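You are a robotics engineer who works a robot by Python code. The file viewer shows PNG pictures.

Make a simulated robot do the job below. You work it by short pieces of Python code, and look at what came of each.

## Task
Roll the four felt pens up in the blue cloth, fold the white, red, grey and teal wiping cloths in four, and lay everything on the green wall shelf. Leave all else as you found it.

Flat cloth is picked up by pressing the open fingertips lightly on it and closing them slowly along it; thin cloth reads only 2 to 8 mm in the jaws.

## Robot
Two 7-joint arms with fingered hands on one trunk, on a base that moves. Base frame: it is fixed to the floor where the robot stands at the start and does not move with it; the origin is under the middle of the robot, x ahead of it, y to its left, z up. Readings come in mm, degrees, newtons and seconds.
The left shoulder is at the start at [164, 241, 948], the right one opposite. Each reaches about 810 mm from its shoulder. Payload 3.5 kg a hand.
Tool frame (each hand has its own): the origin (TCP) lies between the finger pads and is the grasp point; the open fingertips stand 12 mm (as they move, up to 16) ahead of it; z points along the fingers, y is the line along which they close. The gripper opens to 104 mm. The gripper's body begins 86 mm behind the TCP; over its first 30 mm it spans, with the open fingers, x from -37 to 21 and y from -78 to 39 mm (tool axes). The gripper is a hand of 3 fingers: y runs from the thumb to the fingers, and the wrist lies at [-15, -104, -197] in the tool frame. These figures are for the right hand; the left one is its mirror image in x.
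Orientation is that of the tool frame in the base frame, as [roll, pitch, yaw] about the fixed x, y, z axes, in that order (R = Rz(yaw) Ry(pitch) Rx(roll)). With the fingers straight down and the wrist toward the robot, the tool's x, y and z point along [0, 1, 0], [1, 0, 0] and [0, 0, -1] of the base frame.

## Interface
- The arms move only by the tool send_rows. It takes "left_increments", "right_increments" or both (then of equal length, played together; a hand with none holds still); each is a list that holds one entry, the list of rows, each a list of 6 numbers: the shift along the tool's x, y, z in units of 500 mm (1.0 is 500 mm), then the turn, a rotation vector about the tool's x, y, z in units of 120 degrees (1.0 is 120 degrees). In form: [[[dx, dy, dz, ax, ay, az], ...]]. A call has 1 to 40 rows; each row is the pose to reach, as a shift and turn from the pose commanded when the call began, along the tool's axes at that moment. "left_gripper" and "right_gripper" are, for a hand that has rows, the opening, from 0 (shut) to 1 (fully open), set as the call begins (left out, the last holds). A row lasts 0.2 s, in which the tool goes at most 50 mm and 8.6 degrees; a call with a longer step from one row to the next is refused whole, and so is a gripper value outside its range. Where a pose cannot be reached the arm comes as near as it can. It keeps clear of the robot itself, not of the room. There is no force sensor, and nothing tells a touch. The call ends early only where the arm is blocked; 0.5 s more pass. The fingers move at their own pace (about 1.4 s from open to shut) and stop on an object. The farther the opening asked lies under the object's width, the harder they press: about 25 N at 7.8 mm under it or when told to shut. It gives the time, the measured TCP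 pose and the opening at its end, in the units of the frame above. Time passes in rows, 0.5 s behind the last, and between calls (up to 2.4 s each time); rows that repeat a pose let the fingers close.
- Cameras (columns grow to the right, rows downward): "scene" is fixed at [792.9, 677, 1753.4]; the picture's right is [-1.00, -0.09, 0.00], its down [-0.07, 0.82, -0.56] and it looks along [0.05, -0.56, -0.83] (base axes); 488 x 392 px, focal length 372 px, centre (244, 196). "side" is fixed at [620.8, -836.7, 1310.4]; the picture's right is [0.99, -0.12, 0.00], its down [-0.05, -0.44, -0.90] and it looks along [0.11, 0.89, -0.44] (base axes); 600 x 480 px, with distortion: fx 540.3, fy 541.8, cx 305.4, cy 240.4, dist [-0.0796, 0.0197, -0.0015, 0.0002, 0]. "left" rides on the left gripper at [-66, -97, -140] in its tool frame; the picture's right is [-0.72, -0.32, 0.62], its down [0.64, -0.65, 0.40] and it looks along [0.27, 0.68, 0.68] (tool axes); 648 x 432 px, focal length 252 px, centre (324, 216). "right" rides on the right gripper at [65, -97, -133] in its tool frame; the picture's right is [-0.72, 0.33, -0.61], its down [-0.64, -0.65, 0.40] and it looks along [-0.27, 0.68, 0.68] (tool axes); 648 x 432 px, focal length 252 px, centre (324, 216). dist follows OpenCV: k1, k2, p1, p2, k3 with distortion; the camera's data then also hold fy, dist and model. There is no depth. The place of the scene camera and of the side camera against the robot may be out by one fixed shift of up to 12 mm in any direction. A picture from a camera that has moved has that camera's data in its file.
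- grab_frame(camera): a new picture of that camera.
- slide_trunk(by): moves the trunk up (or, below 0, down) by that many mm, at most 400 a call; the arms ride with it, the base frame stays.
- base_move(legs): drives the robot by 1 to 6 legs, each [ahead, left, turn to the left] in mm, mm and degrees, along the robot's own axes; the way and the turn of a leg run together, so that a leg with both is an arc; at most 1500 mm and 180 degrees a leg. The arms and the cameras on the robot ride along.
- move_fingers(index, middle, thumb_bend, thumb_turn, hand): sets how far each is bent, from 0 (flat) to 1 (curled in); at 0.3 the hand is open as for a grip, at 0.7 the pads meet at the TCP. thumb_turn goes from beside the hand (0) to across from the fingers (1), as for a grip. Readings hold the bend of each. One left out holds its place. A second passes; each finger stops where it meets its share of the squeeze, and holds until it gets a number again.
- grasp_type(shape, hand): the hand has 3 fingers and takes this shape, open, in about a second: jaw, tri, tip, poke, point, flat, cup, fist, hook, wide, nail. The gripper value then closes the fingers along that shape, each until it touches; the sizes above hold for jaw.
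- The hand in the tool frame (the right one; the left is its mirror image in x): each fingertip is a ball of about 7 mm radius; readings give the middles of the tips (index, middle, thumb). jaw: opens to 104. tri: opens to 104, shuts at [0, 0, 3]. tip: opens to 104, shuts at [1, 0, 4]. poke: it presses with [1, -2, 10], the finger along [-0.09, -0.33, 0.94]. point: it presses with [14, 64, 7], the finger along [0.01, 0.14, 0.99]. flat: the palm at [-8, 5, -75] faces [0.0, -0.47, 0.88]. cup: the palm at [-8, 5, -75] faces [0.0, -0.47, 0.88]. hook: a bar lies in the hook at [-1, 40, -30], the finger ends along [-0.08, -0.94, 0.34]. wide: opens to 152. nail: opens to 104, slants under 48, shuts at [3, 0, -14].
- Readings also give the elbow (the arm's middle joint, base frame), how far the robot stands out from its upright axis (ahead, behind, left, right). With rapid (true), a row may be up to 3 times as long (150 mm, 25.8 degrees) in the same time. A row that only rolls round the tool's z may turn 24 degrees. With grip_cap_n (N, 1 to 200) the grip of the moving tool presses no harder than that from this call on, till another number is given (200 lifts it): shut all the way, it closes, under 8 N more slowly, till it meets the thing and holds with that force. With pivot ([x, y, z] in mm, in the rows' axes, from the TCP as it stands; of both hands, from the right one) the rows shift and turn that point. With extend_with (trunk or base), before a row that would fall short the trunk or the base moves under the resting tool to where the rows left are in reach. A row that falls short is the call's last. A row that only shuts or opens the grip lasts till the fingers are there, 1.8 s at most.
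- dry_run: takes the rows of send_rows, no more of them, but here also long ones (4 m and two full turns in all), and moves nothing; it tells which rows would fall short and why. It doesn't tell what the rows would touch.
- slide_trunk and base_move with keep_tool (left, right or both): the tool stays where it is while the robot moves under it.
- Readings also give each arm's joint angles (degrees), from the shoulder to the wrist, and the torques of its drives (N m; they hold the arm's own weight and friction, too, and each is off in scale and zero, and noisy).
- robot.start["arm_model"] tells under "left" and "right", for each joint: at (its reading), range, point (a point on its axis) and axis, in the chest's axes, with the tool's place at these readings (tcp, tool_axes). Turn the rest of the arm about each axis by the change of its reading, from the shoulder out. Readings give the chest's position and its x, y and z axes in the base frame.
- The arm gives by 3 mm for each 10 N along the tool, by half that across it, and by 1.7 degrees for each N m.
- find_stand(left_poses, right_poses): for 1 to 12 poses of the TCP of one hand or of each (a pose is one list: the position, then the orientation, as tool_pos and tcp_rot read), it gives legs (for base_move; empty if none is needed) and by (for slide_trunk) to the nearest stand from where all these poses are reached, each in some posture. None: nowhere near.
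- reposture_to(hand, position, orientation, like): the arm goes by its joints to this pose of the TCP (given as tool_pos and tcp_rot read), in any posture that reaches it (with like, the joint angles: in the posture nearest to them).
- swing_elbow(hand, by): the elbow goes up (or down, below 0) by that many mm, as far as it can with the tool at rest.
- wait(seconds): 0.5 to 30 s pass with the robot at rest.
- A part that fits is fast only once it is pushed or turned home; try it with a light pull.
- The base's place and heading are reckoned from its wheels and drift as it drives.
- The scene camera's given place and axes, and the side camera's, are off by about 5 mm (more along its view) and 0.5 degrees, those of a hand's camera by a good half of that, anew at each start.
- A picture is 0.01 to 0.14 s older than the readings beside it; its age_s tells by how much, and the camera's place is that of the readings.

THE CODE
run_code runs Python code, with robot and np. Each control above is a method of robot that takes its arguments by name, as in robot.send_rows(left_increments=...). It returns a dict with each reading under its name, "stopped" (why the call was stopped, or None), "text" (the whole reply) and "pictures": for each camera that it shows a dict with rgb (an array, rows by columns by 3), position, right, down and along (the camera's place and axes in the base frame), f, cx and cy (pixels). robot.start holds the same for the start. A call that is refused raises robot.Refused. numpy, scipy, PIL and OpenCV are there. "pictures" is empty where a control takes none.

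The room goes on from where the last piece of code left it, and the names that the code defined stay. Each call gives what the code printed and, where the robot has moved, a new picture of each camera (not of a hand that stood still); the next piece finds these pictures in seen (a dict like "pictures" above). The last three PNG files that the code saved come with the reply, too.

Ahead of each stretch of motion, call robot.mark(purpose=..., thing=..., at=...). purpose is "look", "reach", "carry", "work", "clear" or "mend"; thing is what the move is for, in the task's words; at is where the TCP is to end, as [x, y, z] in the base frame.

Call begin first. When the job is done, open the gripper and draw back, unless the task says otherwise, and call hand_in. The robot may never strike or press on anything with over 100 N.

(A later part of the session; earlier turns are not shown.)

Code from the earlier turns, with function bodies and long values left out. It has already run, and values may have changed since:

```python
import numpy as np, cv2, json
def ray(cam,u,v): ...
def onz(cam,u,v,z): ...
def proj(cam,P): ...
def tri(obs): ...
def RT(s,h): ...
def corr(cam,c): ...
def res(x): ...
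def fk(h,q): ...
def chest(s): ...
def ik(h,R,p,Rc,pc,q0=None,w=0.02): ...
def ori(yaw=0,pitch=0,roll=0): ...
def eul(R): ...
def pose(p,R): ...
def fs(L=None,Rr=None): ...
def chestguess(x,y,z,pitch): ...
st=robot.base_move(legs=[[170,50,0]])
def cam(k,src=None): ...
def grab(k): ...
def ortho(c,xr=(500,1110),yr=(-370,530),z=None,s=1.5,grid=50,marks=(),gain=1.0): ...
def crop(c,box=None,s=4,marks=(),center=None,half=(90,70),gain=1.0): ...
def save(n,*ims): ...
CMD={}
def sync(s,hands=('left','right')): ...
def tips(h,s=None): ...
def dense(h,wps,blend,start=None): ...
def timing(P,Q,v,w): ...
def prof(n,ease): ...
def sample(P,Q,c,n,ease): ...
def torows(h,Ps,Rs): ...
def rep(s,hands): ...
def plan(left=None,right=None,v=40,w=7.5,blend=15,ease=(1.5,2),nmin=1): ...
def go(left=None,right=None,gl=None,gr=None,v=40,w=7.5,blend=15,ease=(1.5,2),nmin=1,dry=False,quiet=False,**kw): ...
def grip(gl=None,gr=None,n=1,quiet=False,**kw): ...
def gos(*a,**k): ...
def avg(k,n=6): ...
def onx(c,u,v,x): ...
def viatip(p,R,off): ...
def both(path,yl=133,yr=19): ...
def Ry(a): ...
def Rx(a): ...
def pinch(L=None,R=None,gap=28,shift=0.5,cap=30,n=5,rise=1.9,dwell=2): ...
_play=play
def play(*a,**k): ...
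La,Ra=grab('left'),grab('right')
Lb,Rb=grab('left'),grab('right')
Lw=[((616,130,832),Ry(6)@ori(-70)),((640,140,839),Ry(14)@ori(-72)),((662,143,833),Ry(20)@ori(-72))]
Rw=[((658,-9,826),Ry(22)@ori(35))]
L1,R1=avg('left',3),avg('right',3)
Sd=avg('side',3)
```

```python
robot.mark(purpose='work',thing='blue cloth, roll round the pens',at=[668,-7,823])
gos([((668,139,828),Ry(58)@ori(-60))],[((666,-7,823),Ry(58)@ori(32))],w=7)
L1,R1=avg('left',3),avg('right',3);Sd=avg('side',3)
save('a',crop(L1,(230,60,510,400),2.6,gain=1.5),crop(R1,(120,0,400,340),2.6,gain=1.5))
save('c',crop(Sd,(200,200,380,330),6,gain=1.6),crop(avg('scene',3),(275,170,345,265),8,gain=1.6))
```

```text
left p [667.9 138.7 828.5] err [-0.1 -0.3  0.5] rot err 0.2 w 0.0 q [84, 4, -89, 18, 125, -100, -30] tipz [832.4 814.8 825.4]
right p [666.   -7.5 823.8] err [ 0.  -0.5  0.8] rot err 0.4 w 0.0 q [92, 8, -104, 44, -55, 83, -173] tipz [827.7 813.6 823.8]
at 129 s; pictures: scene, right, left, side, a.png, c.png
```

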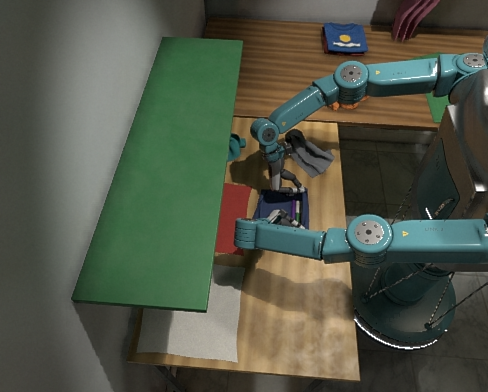

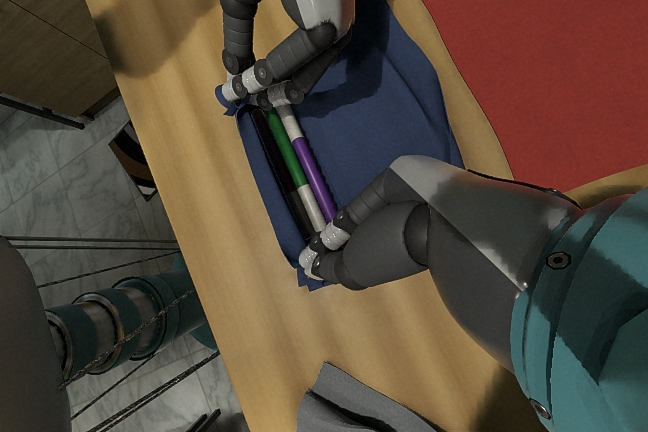

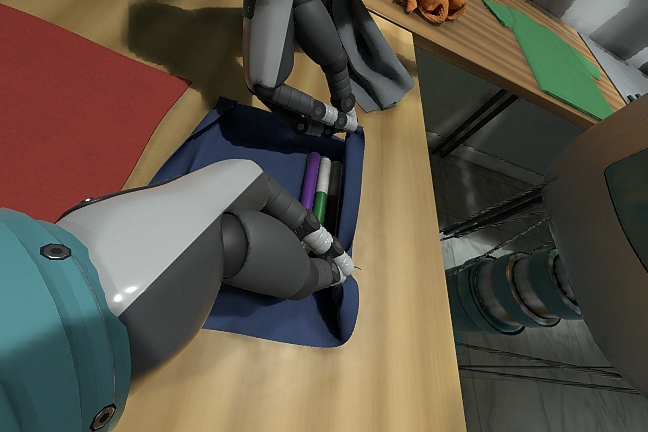

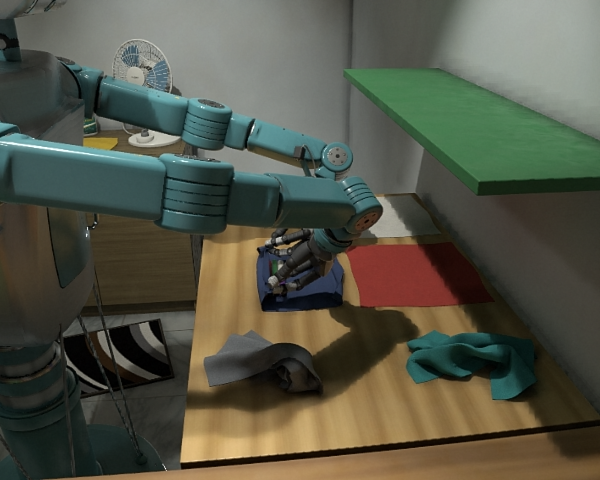

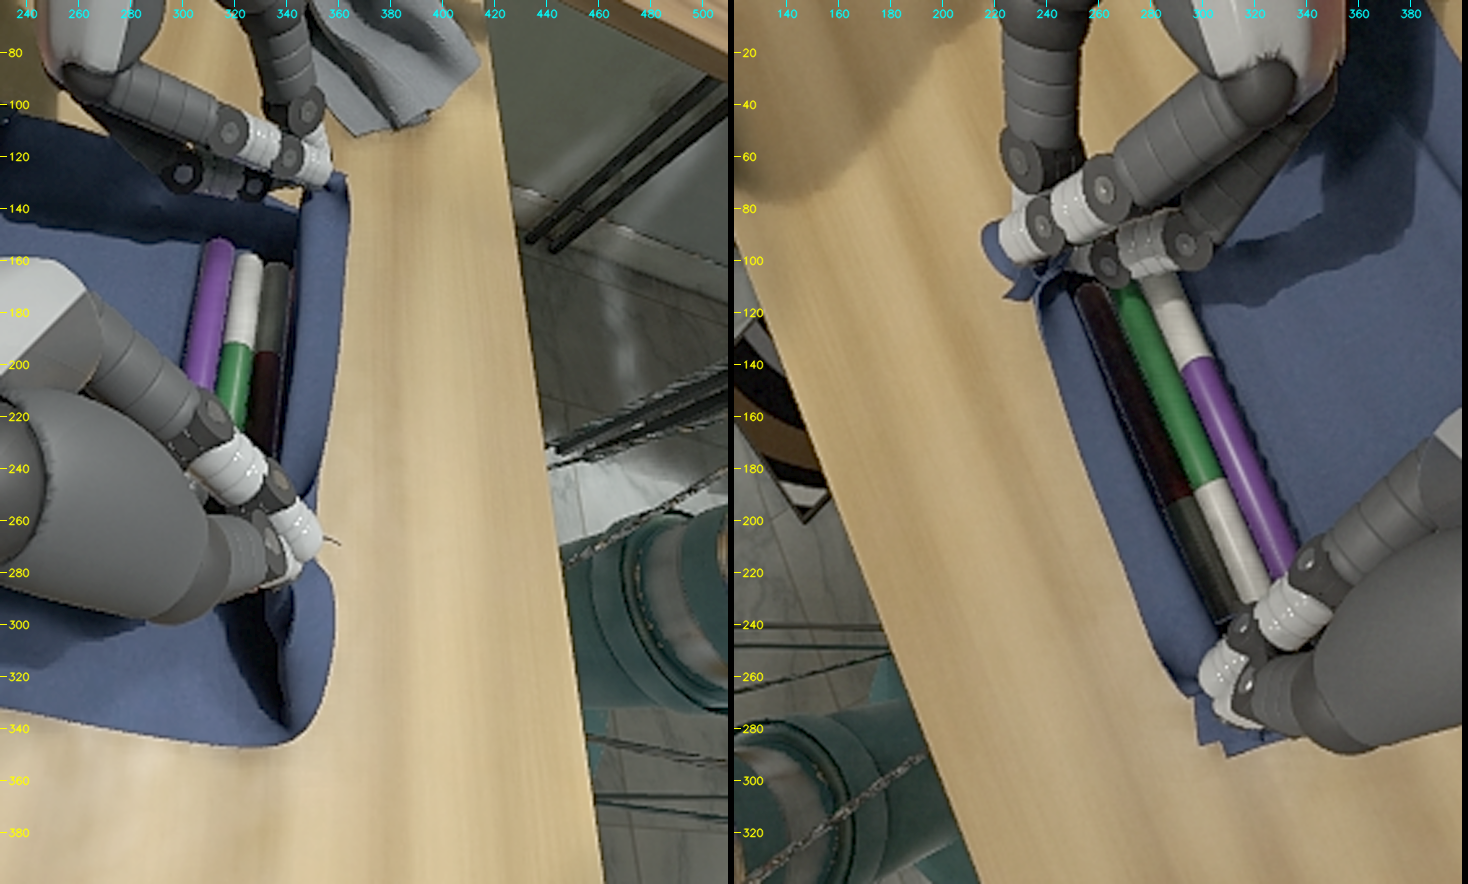

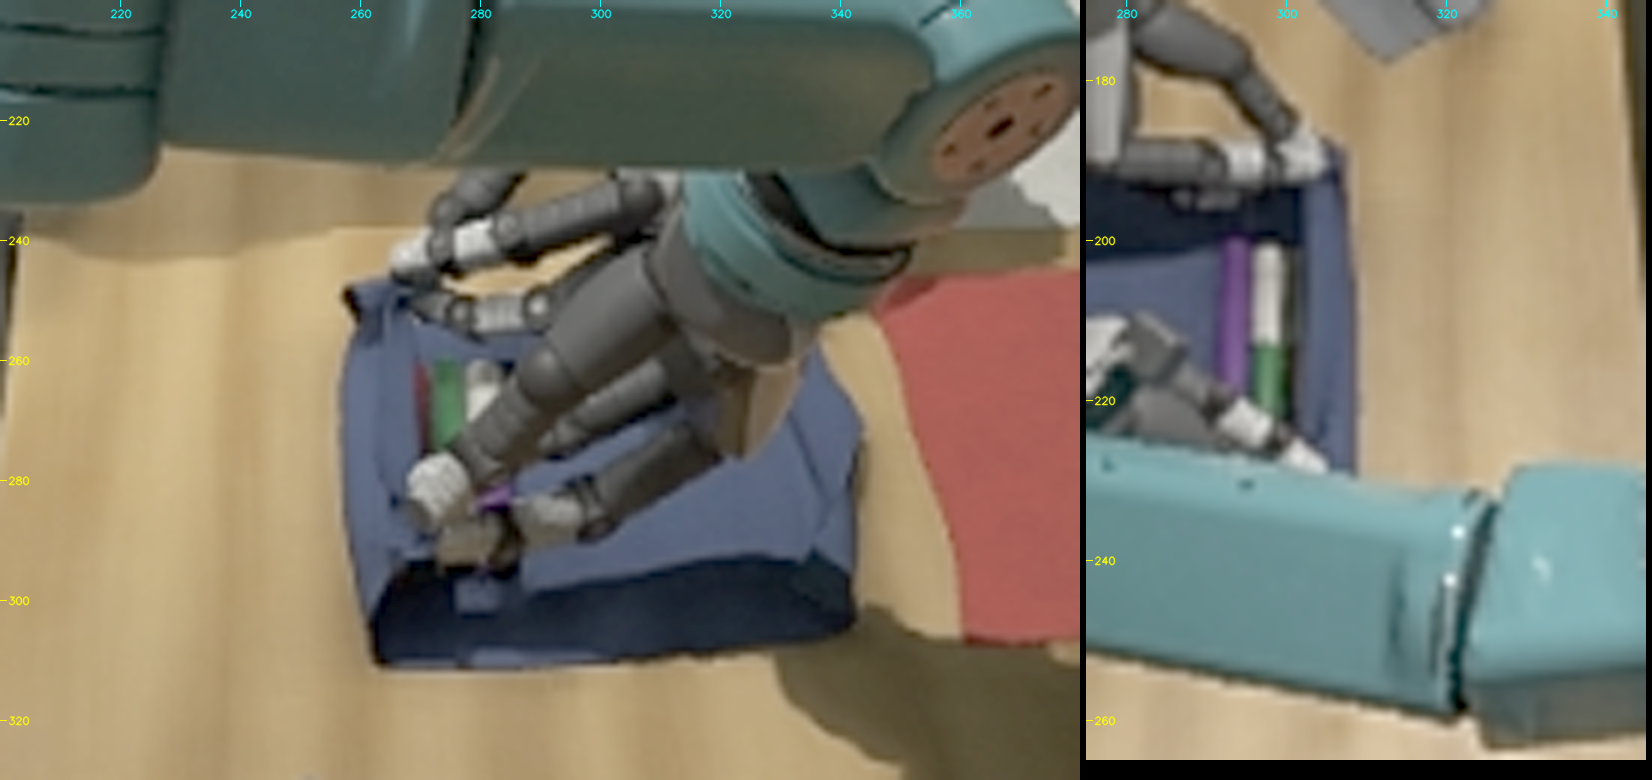

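```python
import inspect
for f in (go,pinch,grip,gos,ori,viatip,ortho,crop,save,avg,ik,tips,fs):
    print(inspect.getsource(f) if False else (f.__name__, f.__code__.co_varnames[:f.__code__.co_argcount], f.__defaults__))
print({k:v for k,v in st.items() if k not in('pictures','text')})
S=avg('scene',6); D=avg('side',6)
save('a', crop(S,(230,130,370,240),6), crop(D,(230,180,450,310),4))
L=grab('left');Rr=grab('right')
save('b', L['rgb'], Rr['rgb'])
```

```text
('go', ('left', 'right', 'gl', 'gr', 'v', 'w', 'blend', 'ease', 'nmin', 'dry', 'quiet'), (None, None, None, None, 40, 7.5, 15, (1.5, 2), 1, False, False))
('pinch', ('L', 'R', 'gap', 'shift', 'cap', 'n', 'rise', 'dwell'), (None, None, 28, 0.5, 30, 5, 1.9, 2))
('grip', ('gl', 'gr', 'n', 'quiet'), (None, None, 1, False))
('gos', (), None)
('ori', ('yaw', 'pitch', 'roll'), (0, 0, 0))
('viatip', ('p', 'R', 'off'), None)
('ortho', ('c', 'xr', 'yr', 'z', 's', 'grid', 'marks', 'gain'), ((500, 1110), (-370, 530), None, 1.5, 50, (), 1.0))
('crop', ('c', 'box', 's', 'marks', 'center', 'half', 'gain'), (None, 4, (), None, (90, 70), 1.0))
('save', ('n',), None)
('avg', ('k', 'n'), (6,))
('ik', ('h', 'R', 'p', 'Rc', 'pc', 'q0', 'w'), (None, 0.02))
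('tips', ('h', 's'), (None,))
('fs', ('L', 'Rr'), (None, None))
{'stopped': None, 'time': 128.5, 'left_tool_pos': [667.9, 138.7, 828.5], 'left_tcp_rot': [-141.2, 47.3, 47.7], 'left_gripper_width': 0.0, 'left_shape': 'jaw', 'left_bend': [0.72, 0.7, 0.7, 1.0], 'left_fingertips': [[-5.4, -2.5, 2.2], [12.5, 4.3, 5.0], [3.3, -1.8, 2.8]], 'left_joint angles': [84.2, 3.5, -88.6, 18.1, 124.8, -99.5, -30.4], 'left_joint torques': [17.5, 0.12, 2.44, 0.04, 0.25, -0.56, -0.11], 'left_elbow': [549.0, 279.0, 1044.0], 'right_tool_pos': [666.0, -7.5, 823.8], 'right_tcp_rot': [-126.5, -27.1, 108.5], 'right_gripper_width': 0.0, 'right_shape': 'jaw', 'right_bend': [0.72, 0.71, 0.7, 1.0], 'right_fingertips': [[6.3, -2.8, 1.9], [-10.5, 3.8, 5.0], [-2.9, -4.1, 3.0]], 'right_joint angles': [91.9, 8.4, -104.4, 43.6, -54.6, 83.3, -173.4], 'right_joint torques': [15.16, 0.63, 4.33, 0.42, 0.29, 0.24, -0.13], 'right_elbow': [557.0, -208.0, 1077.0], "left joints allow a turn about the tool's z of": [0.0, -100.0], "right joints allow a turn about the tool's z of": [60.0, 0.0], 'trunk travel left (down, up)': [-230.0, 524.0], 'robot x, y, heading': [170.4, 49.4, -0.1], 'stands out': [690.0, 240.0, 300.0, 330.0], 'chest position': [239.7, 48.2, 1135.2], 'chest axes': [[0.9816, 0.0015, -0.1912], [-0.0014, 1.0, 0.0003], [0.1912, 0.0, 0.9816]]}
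at 129 s; pictures: a.png, b.png
```

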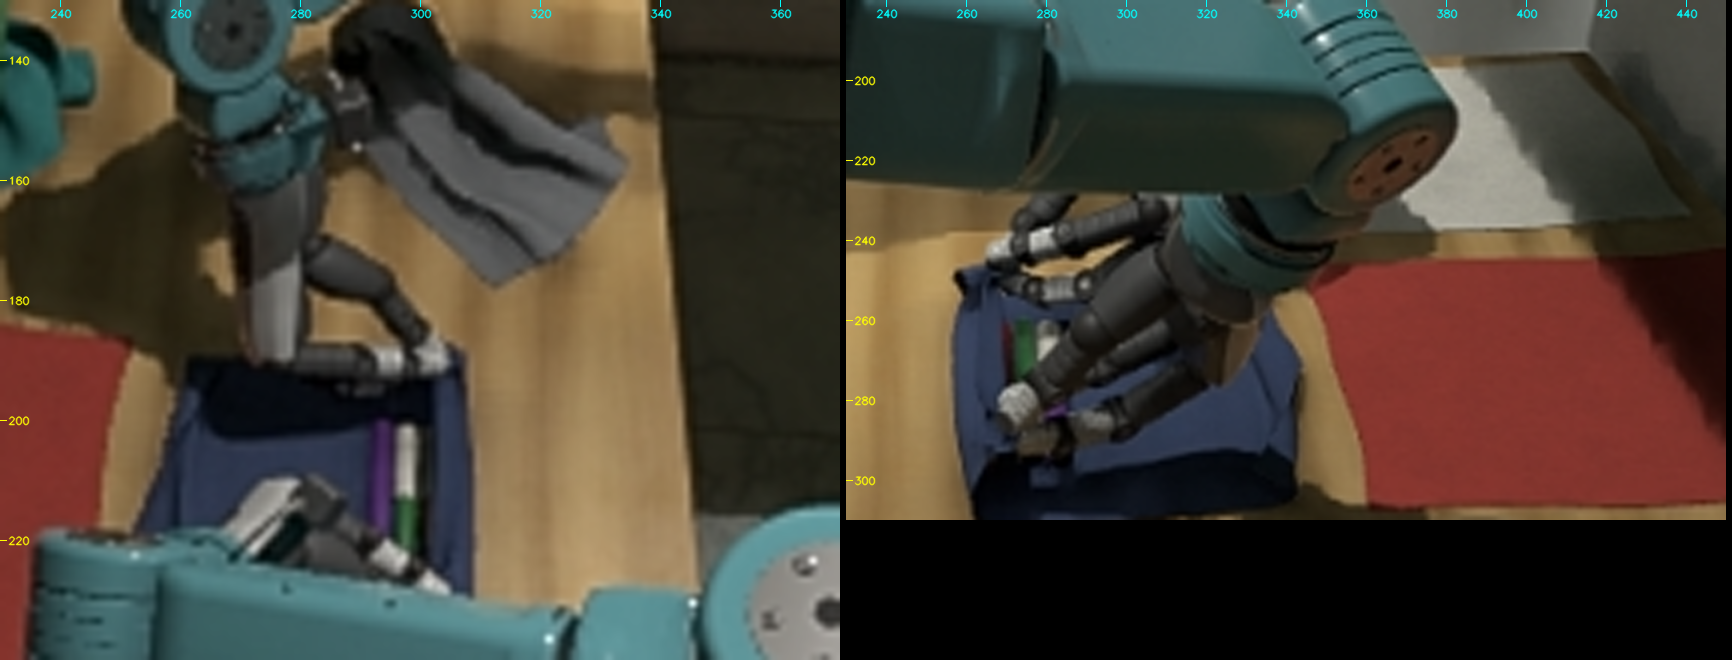

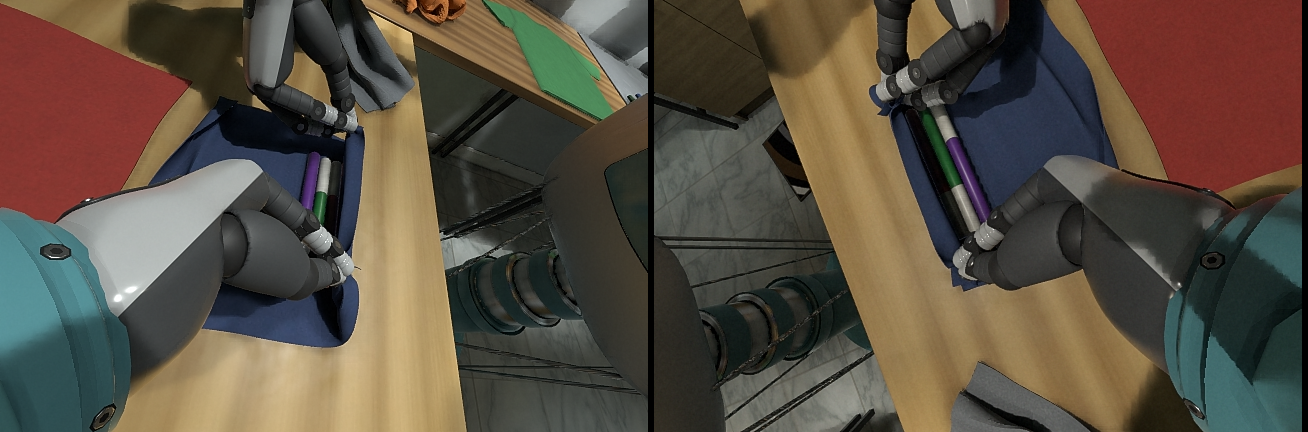

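```python
print(CMD['left'][1],CMD['right'][1])
robot.mark(purpose='work',thing='blue cloth',at=[708,66,809])
Lw=[((685,139,822),Ry(52)@ori(-60)),((708,139,811),Ry(44)@ori(-60))]
Rw=[((684,-7,819),Ry(52)@ori(32)),((707,-7,809),Ry(44)@ori(32))]
gos(Lw,Rw,v=10)
S=avg('scene',6); D=avg('side',6)
save('a', crop(S,(230,150,340,260),6), crop(D,(230,210,400,320),6))
L=grab('left');Rr=grab('right')
save('b', crop(L,(200,90,440,370),3), crop(Rr,(170,40,410,320),3))
```

```text
[668. 139. 828.] [666.  -7. 823.]
left p [707.8 138.7 811.8] err [-0.2 -0.3  0.8] rot err 0.2 w 0.0 q [86, 4, -91, 20, 124, -89, -37] tipz [814.3 799.2 808.4]
right p [706.5  -7.7 809.8] err [-0.5 -0.7  0.8] rot err 0.2 w 0.0 q [91, 11, -99, 48, -67, 74, -173] tipz [812.4 800.1 809. ]
at 130 s; pictures: scene, right, left, side, a.png, b.png
```

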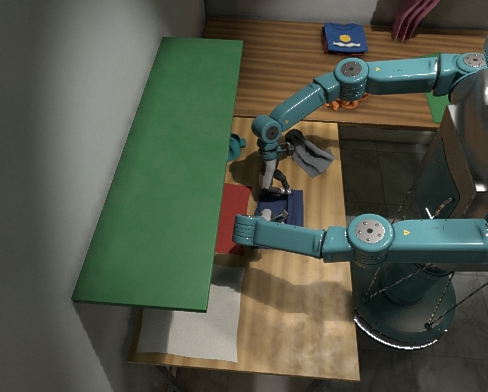

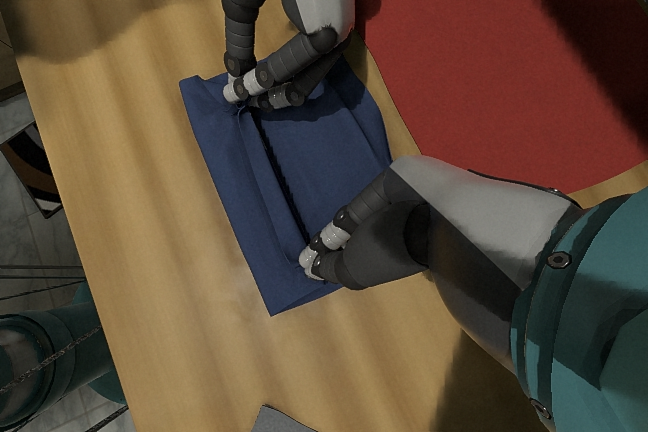

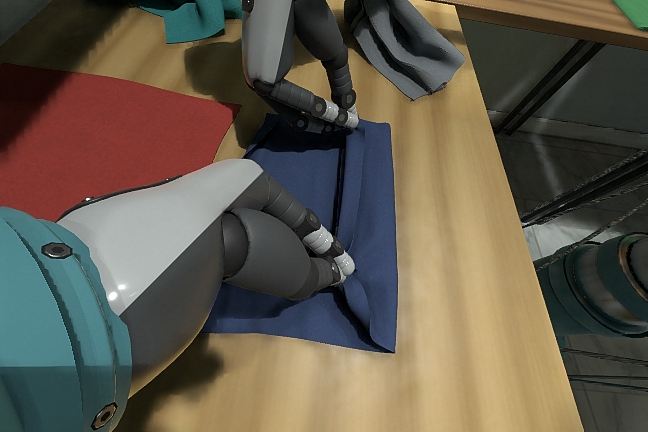

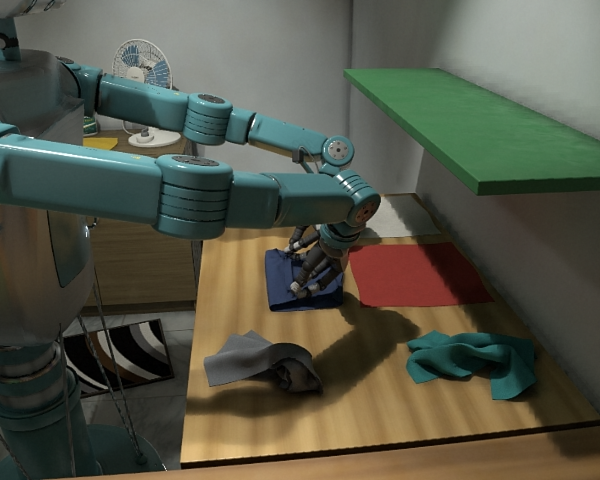

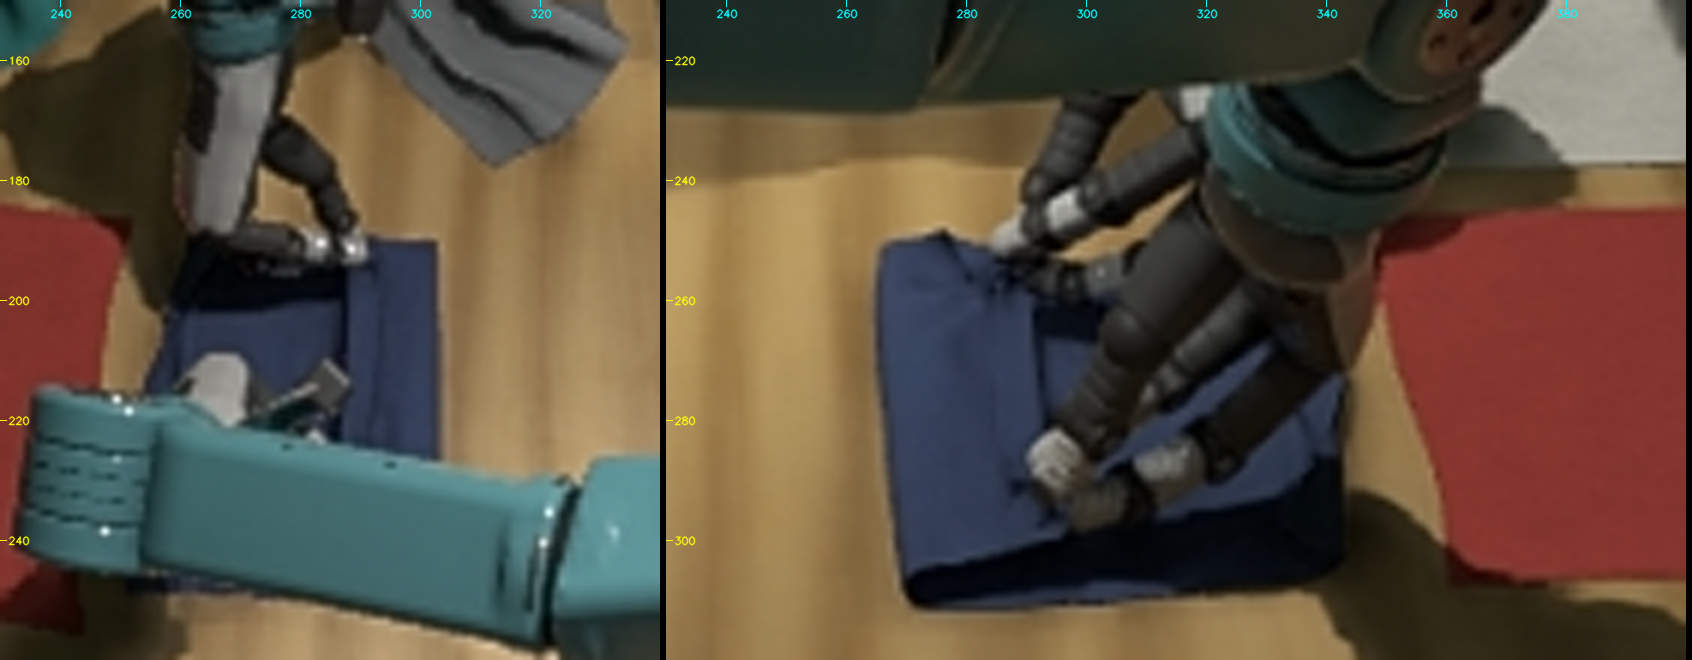

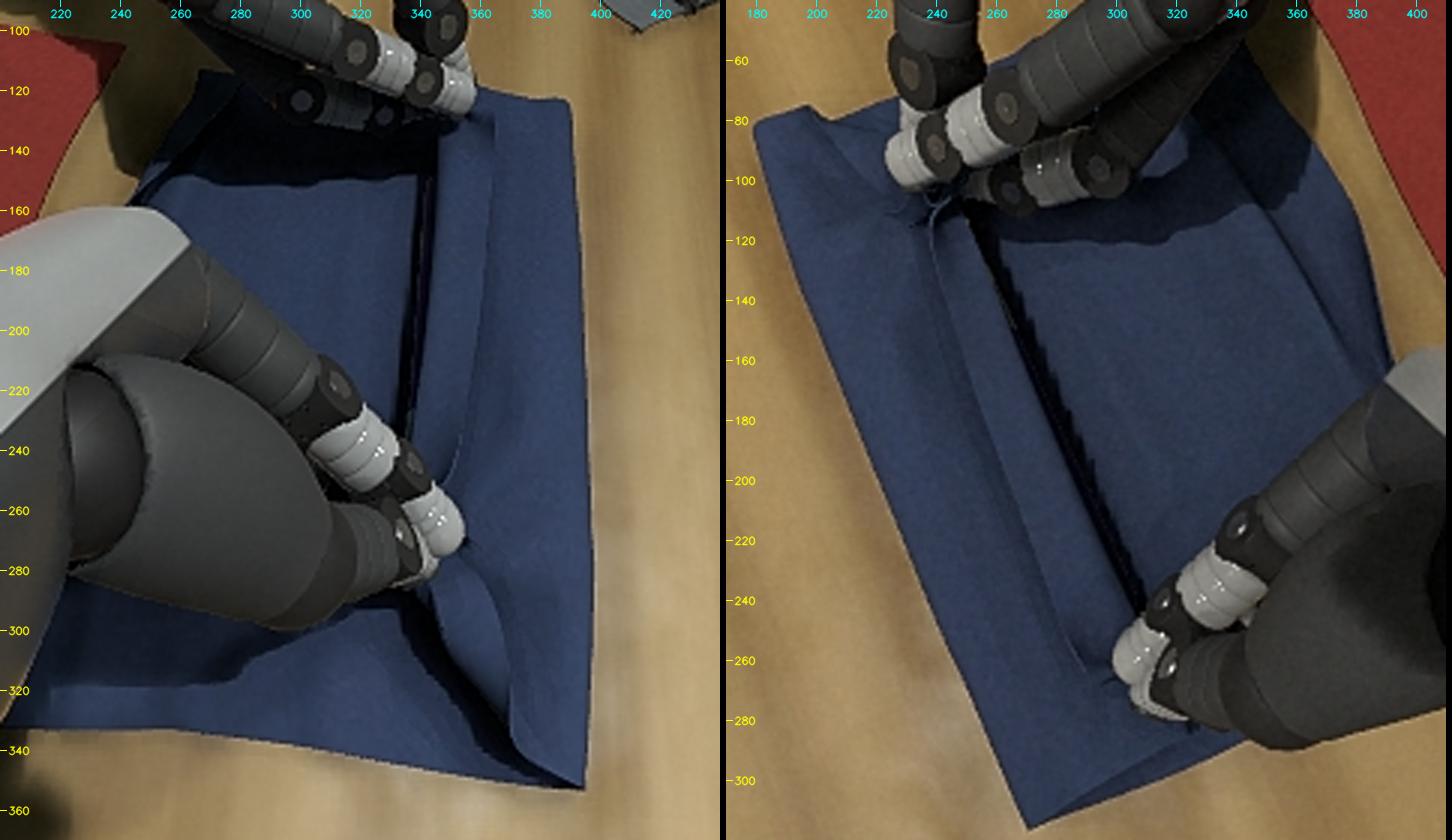

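```python
L=avg('left',4);Rr=avg('right',4)
save('a', ortho(S,(620,830),(-60,210),z=792,s=3,grid=20,gain=1.8), ortho(L,(620,830),(-60,210),z=792,s=3,grid=20,gain=1.8))
save('b', crop(L,(310,110,400,290),5,gain=3.0), crop(Rr,(210,90,330,270),5,gain=3.0))
for u,v in [(345,160),(341,200),(338,235),(338,160),(333,230),(393,180),(397,260),(363,160)]:
    print((u,v),np.round(onz(L,u,v,790),1),np.round(onz(L,u,v,800),1))
for u,v in [(262,150),(290,205),(270,150),(297,205),(220,190)]:
    print((u,v),np.round(onz(Rr,u,v,790),1),np.round(onz(Rr,u,v,800),1))
print(tips('left'),tips('right'))
```

```text
(345, 160) [700.8  24.8 790. ] [702.3  33.2 800. ]
(341, 200) [702.4  70.  790. ] [703.8  76.  800. ]
(338, 235) [703.2 103.7 790. ] [704.6 107.9 800. ]
(338, 160) [707.6  25.9 790. ] [708.7  34.3 800. ]
(333, 230) [707.6  99.7 790. ] [708.8 104.2 800. ]
(393, 180) [654.   40.9 790. ] [657.9  48.5 800. ]
(397, 260) [654.2 119.3 790. ] [658.1 122.8 800. ]
(363, 160) [683.2  21.8 790. ] [685.6  30.4 800. ]
(262, 150) [701.1  96.8 790. ] [701.8  91.8 800. ]
(290, 205) [702.9  43.8 790. ] [703.5  41.4 800. ]
(270, 150) [707.2  93.9 790. ] [707.5  89.  800. ]
(297, 205) [708.   41.3 790. ] [708.3  39.  800. ]
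(220, 190) [656.1  80.3 790. ] [659.  76. 800.]
[[702.  138.2 814.3]
 [713.6 141.3 799.2]
 [707.3 141.9 808.4]] [[701.1  -3.9 812.4]
 [709.4 -14.6 800.1]
 [703.  -12.3 809. ]]
at 130 s; pictures: a.png, b.png
```

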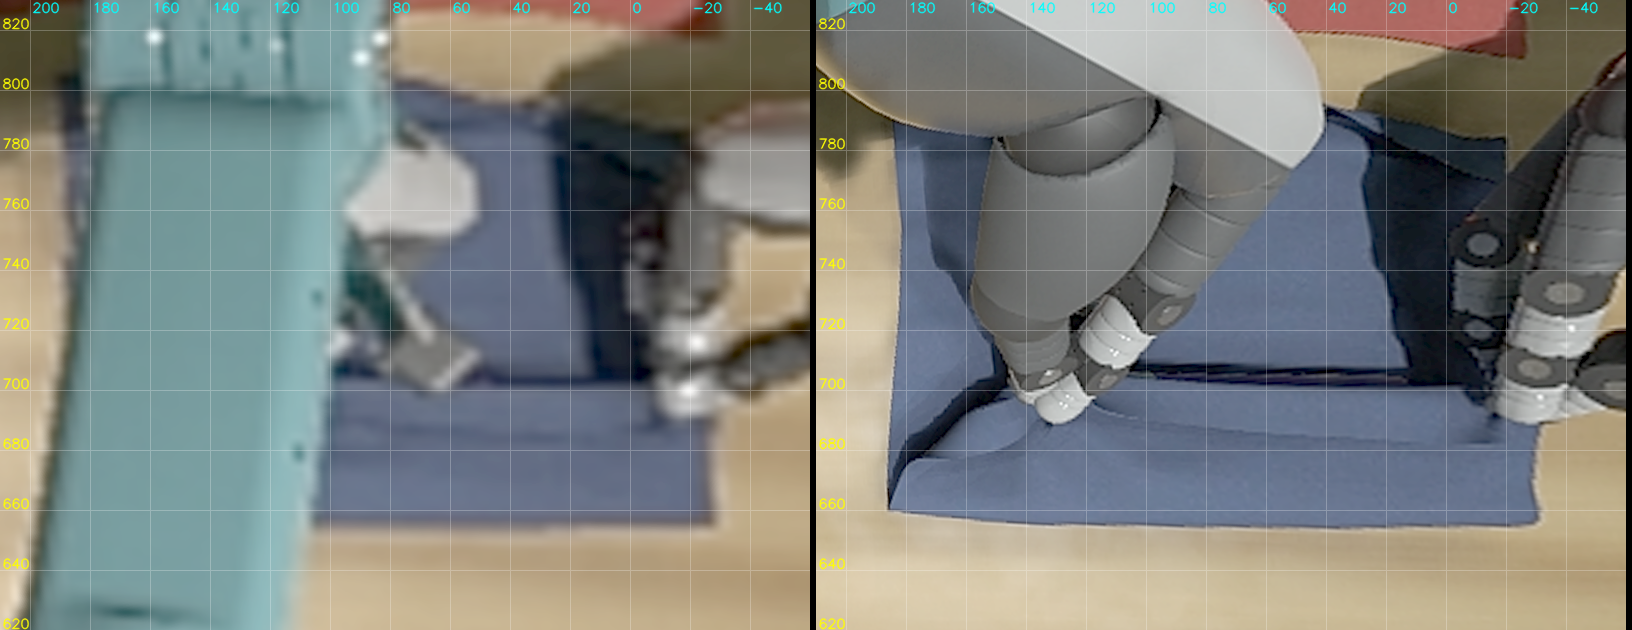

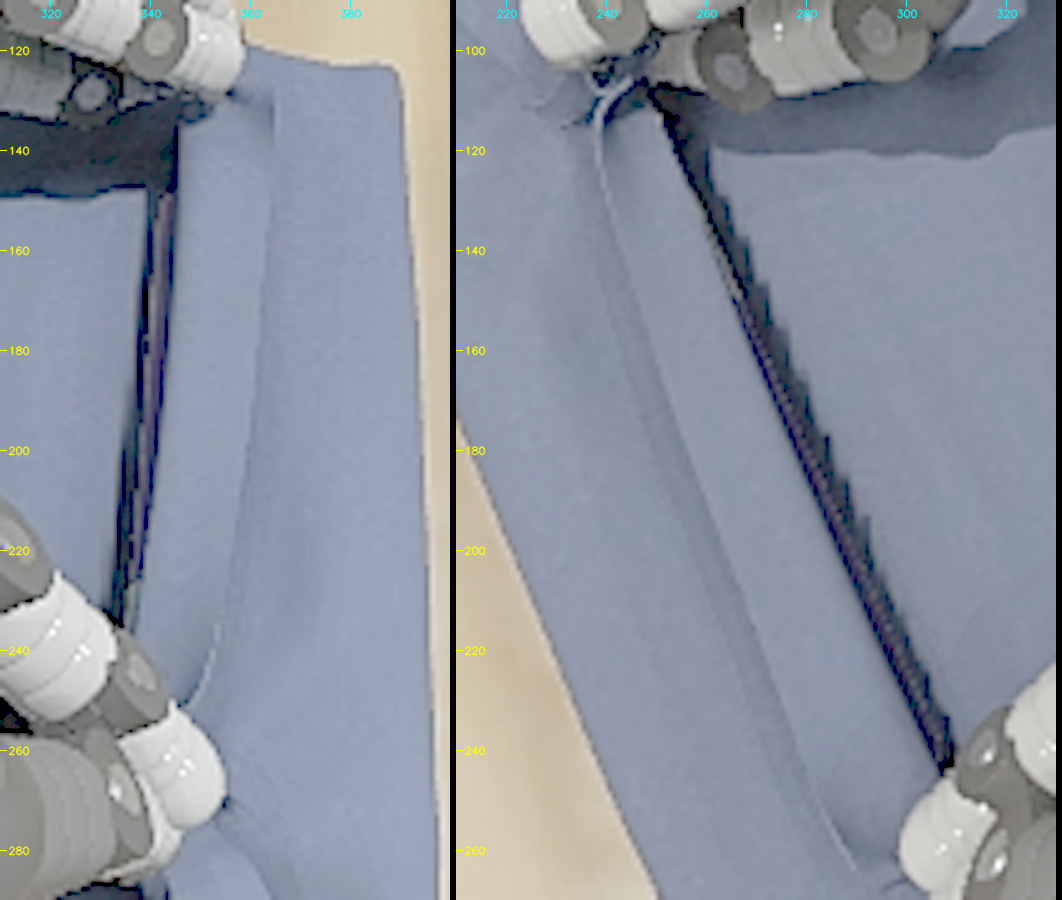

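```python
robot.mark(purpose='work',thing='blue cloth',at=[738,66,799])
Lw=[((728,139,810),Ry(36)@ori(-60)),((742,139,806),Ry(27)@ori(-60)),((739,139,798.5),Ry(20)@ori(-60))]
Rw=[((727,-7,808),Ry(36)@ori(32)),((741,-7,804),Ry(27)@ori(32)),((739,-7,797),Ry(20)@ori(32))]
gos(Lw,Rw,v=10,blend=5)
S=avg('scene',6); D=avg('side',6)
L=avg('left',3);Rr=avg('right',3)
save('a', ortho(S,(640,840),(-60,210),z=790,s=3,grid=20,gain=1.8), crop(D,(260,220,380,320),6,gain=1.5))
save('b', crop(L,(220,90,440,370),3,gain=2), crop(Rr,(170,40,410,320),3,gain=2))
print(tips('left'),tips('right'))
```

```text
left p [738.7 138.2 799.3] err [-0.3 -0.8  0.8] rot err 0.2 w 0.0 q [88, 23, -95, 60, 113, -58, -28] tipz [799.3 790.1 796. ]
right p [739.   -7.5 797.9] err [-0.  -0.5  0.9] rot err 0.2 w 0.0 q [96, 20, -106, 73, -88, 49, -156] tipz [798.1 790.2 795.7]
[[732.4 137.7 799.3]
 [749.2 140.7 790.1]
 [739.6 141.4 796. ]] [[733.   -3.7 798.1]
 [745.6 -14.4 790.2]
 [736.2 -12.1 795.7]]
at 132 s; pictures: scene, right, left, side, a.png, b.png
```

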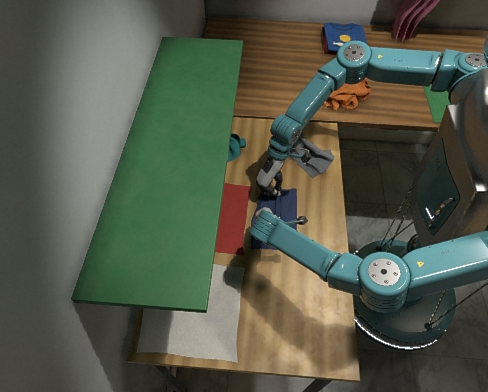

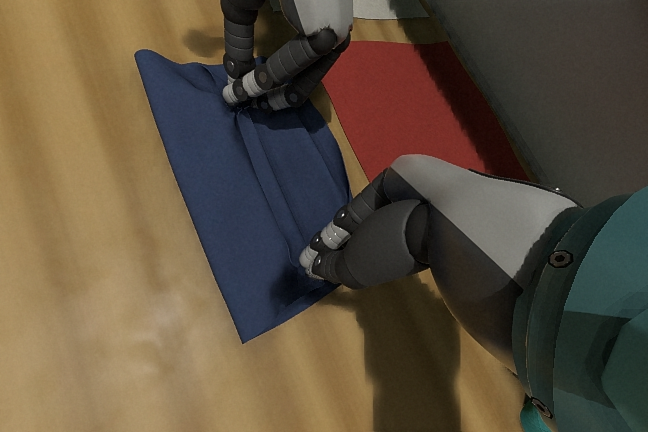

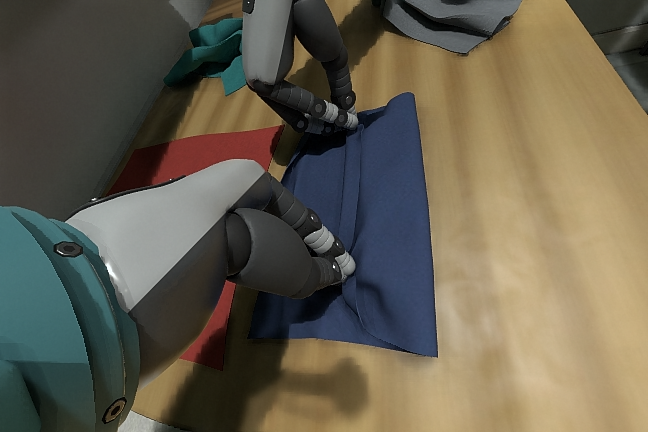

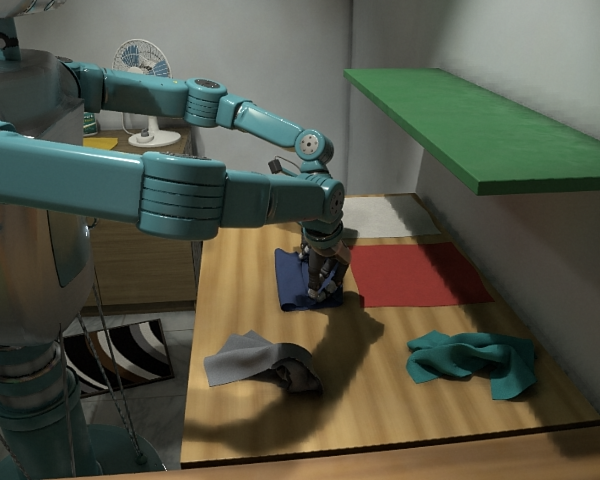

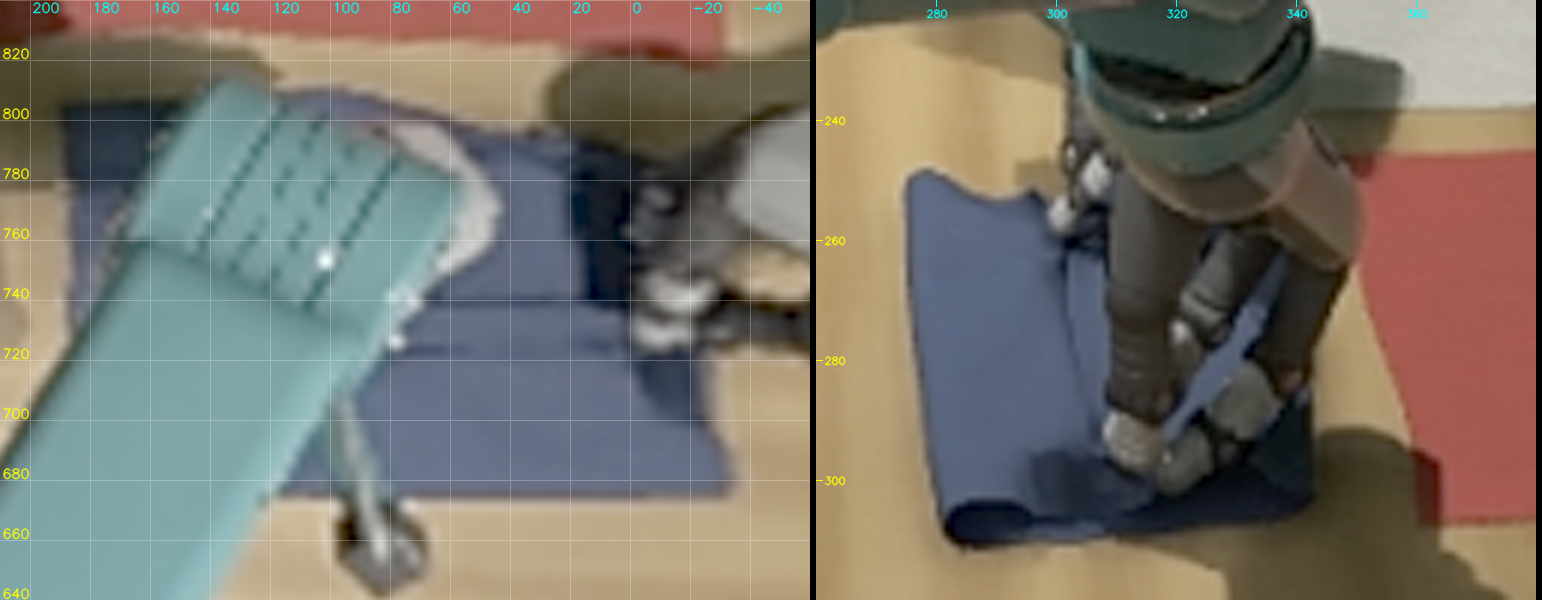

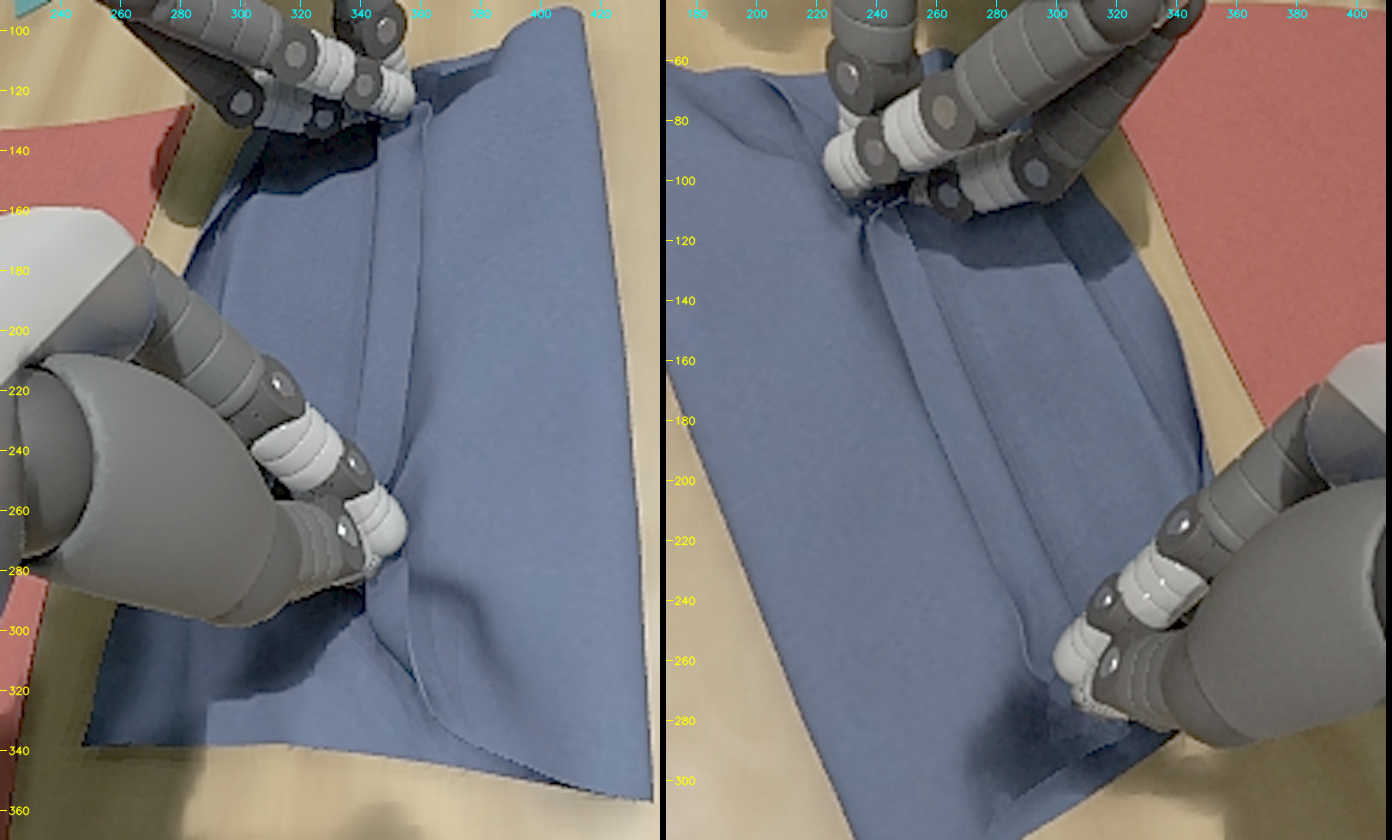

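```python
robot.mark(purpose='clear',thing='blue cloth',at=[739,66,825])
grip(gl=14,gr=14)
Lw=[((741,139,822),Ry(18)@ori(-60)),((683,73,826),ori(-90))]
Rw=[((741,-9,822),Ry(18)@ori(32)),((720,-110,880),ori(50))]
print(go(Lw,Rw,dry=True))
go([Lw[0]],[Rw[0]],v=12)
S=avg('scene',4); D=avg('side',4)
L=avg('left',2);Rr=avg('right',2)
save('b', crop(L,(220,90,440,400),3,gain=2), crop(Rr,(170,60,410,370),3,gain=2))
print(go([Lw[1],((683,73,804),),((760,73,804),),((830,73,804),)],dry=True))
```

```text
left p [738.6 138.2 799. ] err [-0.4 -0.8  0.5] rot err 0.2 w 12.3 q [88, 23, -95, 60, 113, -58, -28] tipz [794.3 789.9 800. ]
right p [738.9  -7.7 797.8] err [-0.1 -0.7  0.8] rot err 0.2 w 12.6 q [96, 20, -106, 73, -88, 49, -156] tipz [791.6 787.6 799.4]
dry 7 ok
True
left p [740.6 138.9 822.8] err [-0.4 -0.1  0.8] rot err 0.3 w 14.6 q [91, 25, -94, 65, 112, -58, -24] tipz [818.  814.3 822.3]
right p [740.3  -9.6 822.9] err [-0.7 -0.6  0.9] rot err 0.3 w 14.6 q [99, 22, -106, 77, -89, 50, -154] tipz [817.  813.8 823.7]
dry 10 left hand would fall short: row 9, 10 (row 9: the arm is stretched; short by 19.0 mm and 0.0 degrees; the last pose is in reach with the trunk moved by -150.0 mm; with extend_with the robot looks for a place from which the rows are in reach)
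left fingertips at the last pose, as now bent (base frame): [[824.0, 59.0, 801.0], [841.0, 59.0, 801.0], [830.0, 88.0, 802.0]]
False
at 134 s; pictures: scene, right, left, side, b.png
```

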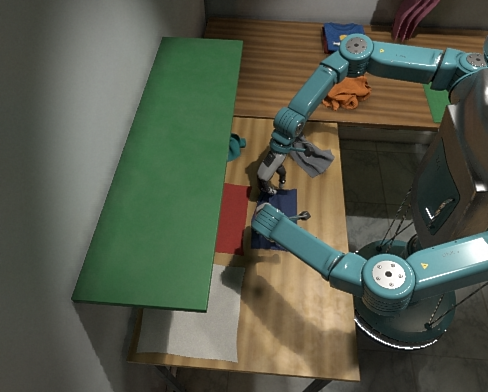

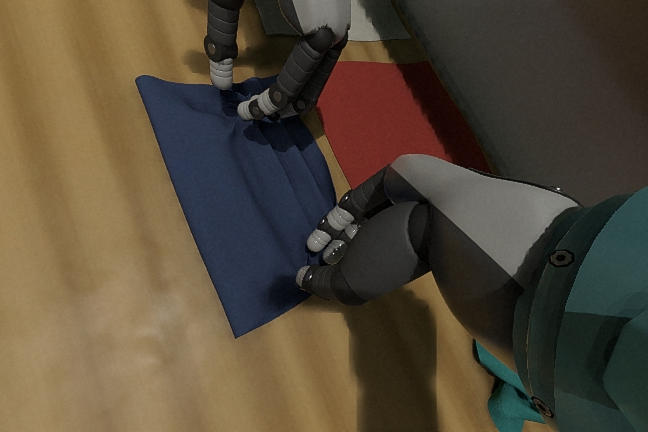

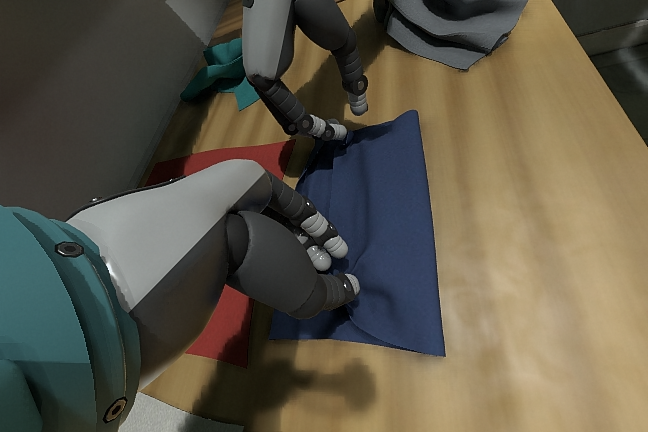

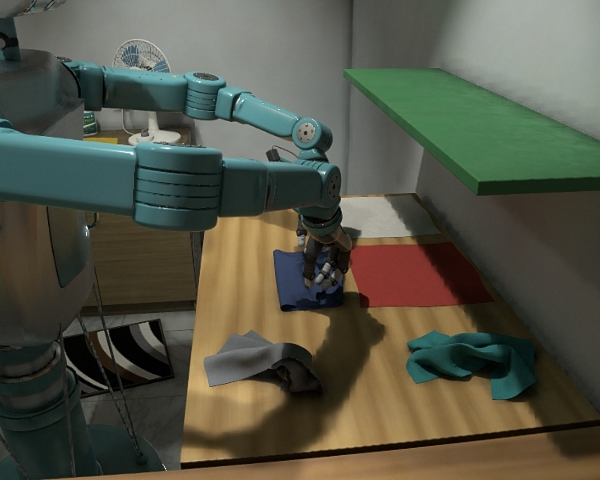

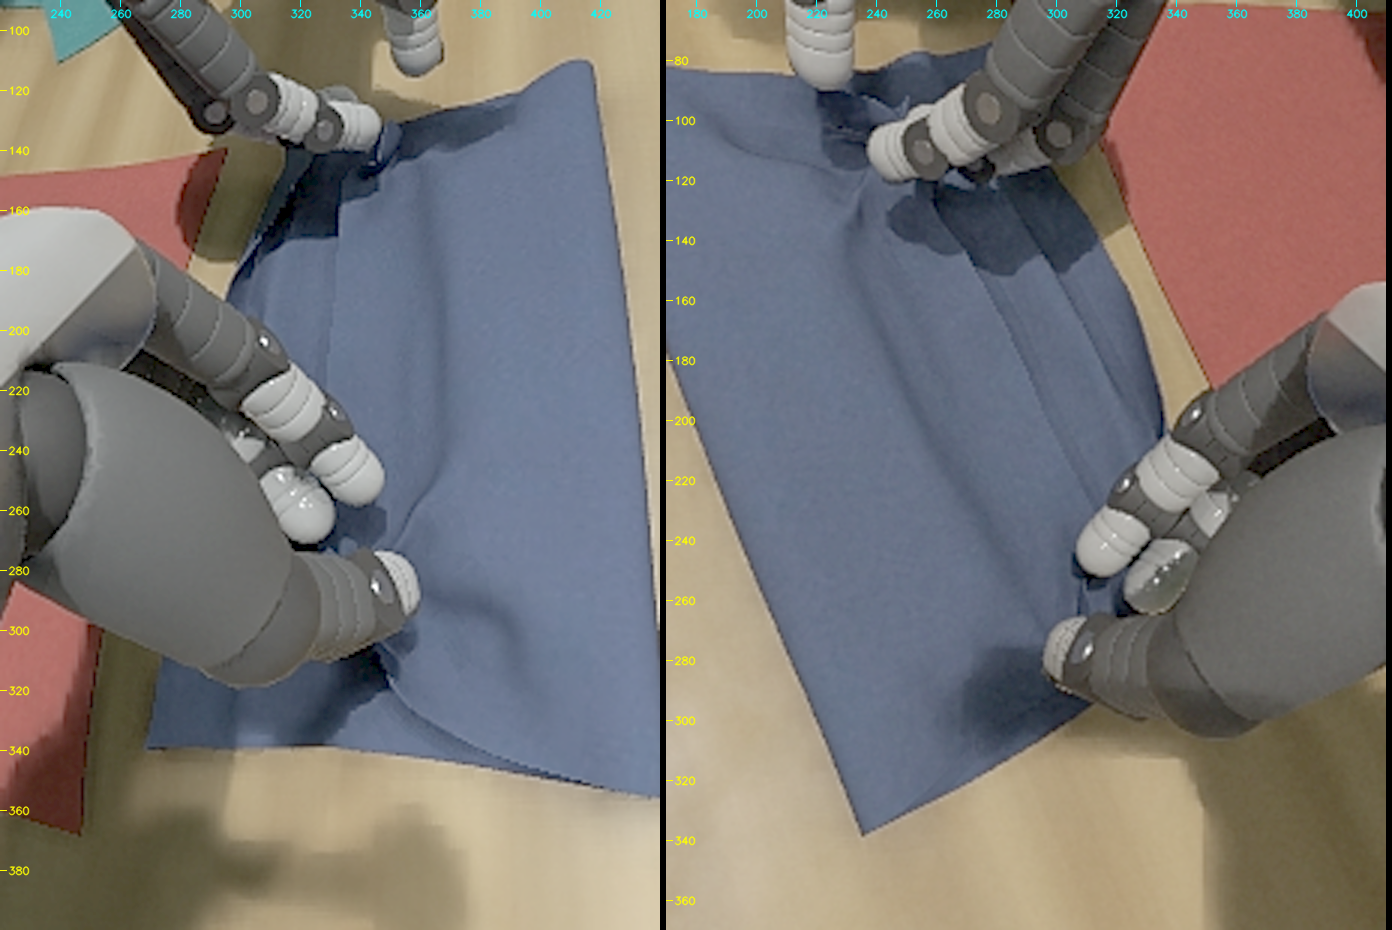

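```python
robot.mark(purpose='reach',thing='blue cloth',at=[712,73,826])
go([((712,73,826),ori(-90))],[((720,-110,880),ori(50))],gl=80,v=30)
S=avg('scene',6); D=avg('side',6)
L=avg('left',3);Rr=avg('right',3)
save('a', ortho(S,(640,840),(-60,210),z=788,s=3,grid=20,gain=1.8), ortho(Rr,(640,840),(-60,210),z=788,s=3,grid=20,gain=1.8))
save('b', ortho(L,(640,840),(-60,210),z=788,s=3,grid=20,gain=1.8), crop(D,(260,220,380,320),6,gain=1.5))
print(tips('left'),st['left_fingertips'])
```

```text
left p [711.6  72.5 826.5] err [-0.4 -0.5  0.5] rot err 0.2 w 79.5 q [89, 23, -92, 75, 108, -53, -48] tipz [822.4 823.  823.7]
right p [ 718.1 -110.   879.9] err [-1.9  0.  -0.1] rot err 0.4 w 14.6 q [115, 46, -120, 103, -89, 32, -173] tipz [876.4 876.2 876.5]
[[706.1  27.  822.4]
 [722.7  25.  823. ]
 [711.4 120.2 823.7]] [[-5.5, 45.5, 4.0], [11.1, 47.5, 3.4], [-0.2, -47.7, 2.9]]
at 137 s; pictures: scene, right, left, side, a.png, b.png
```

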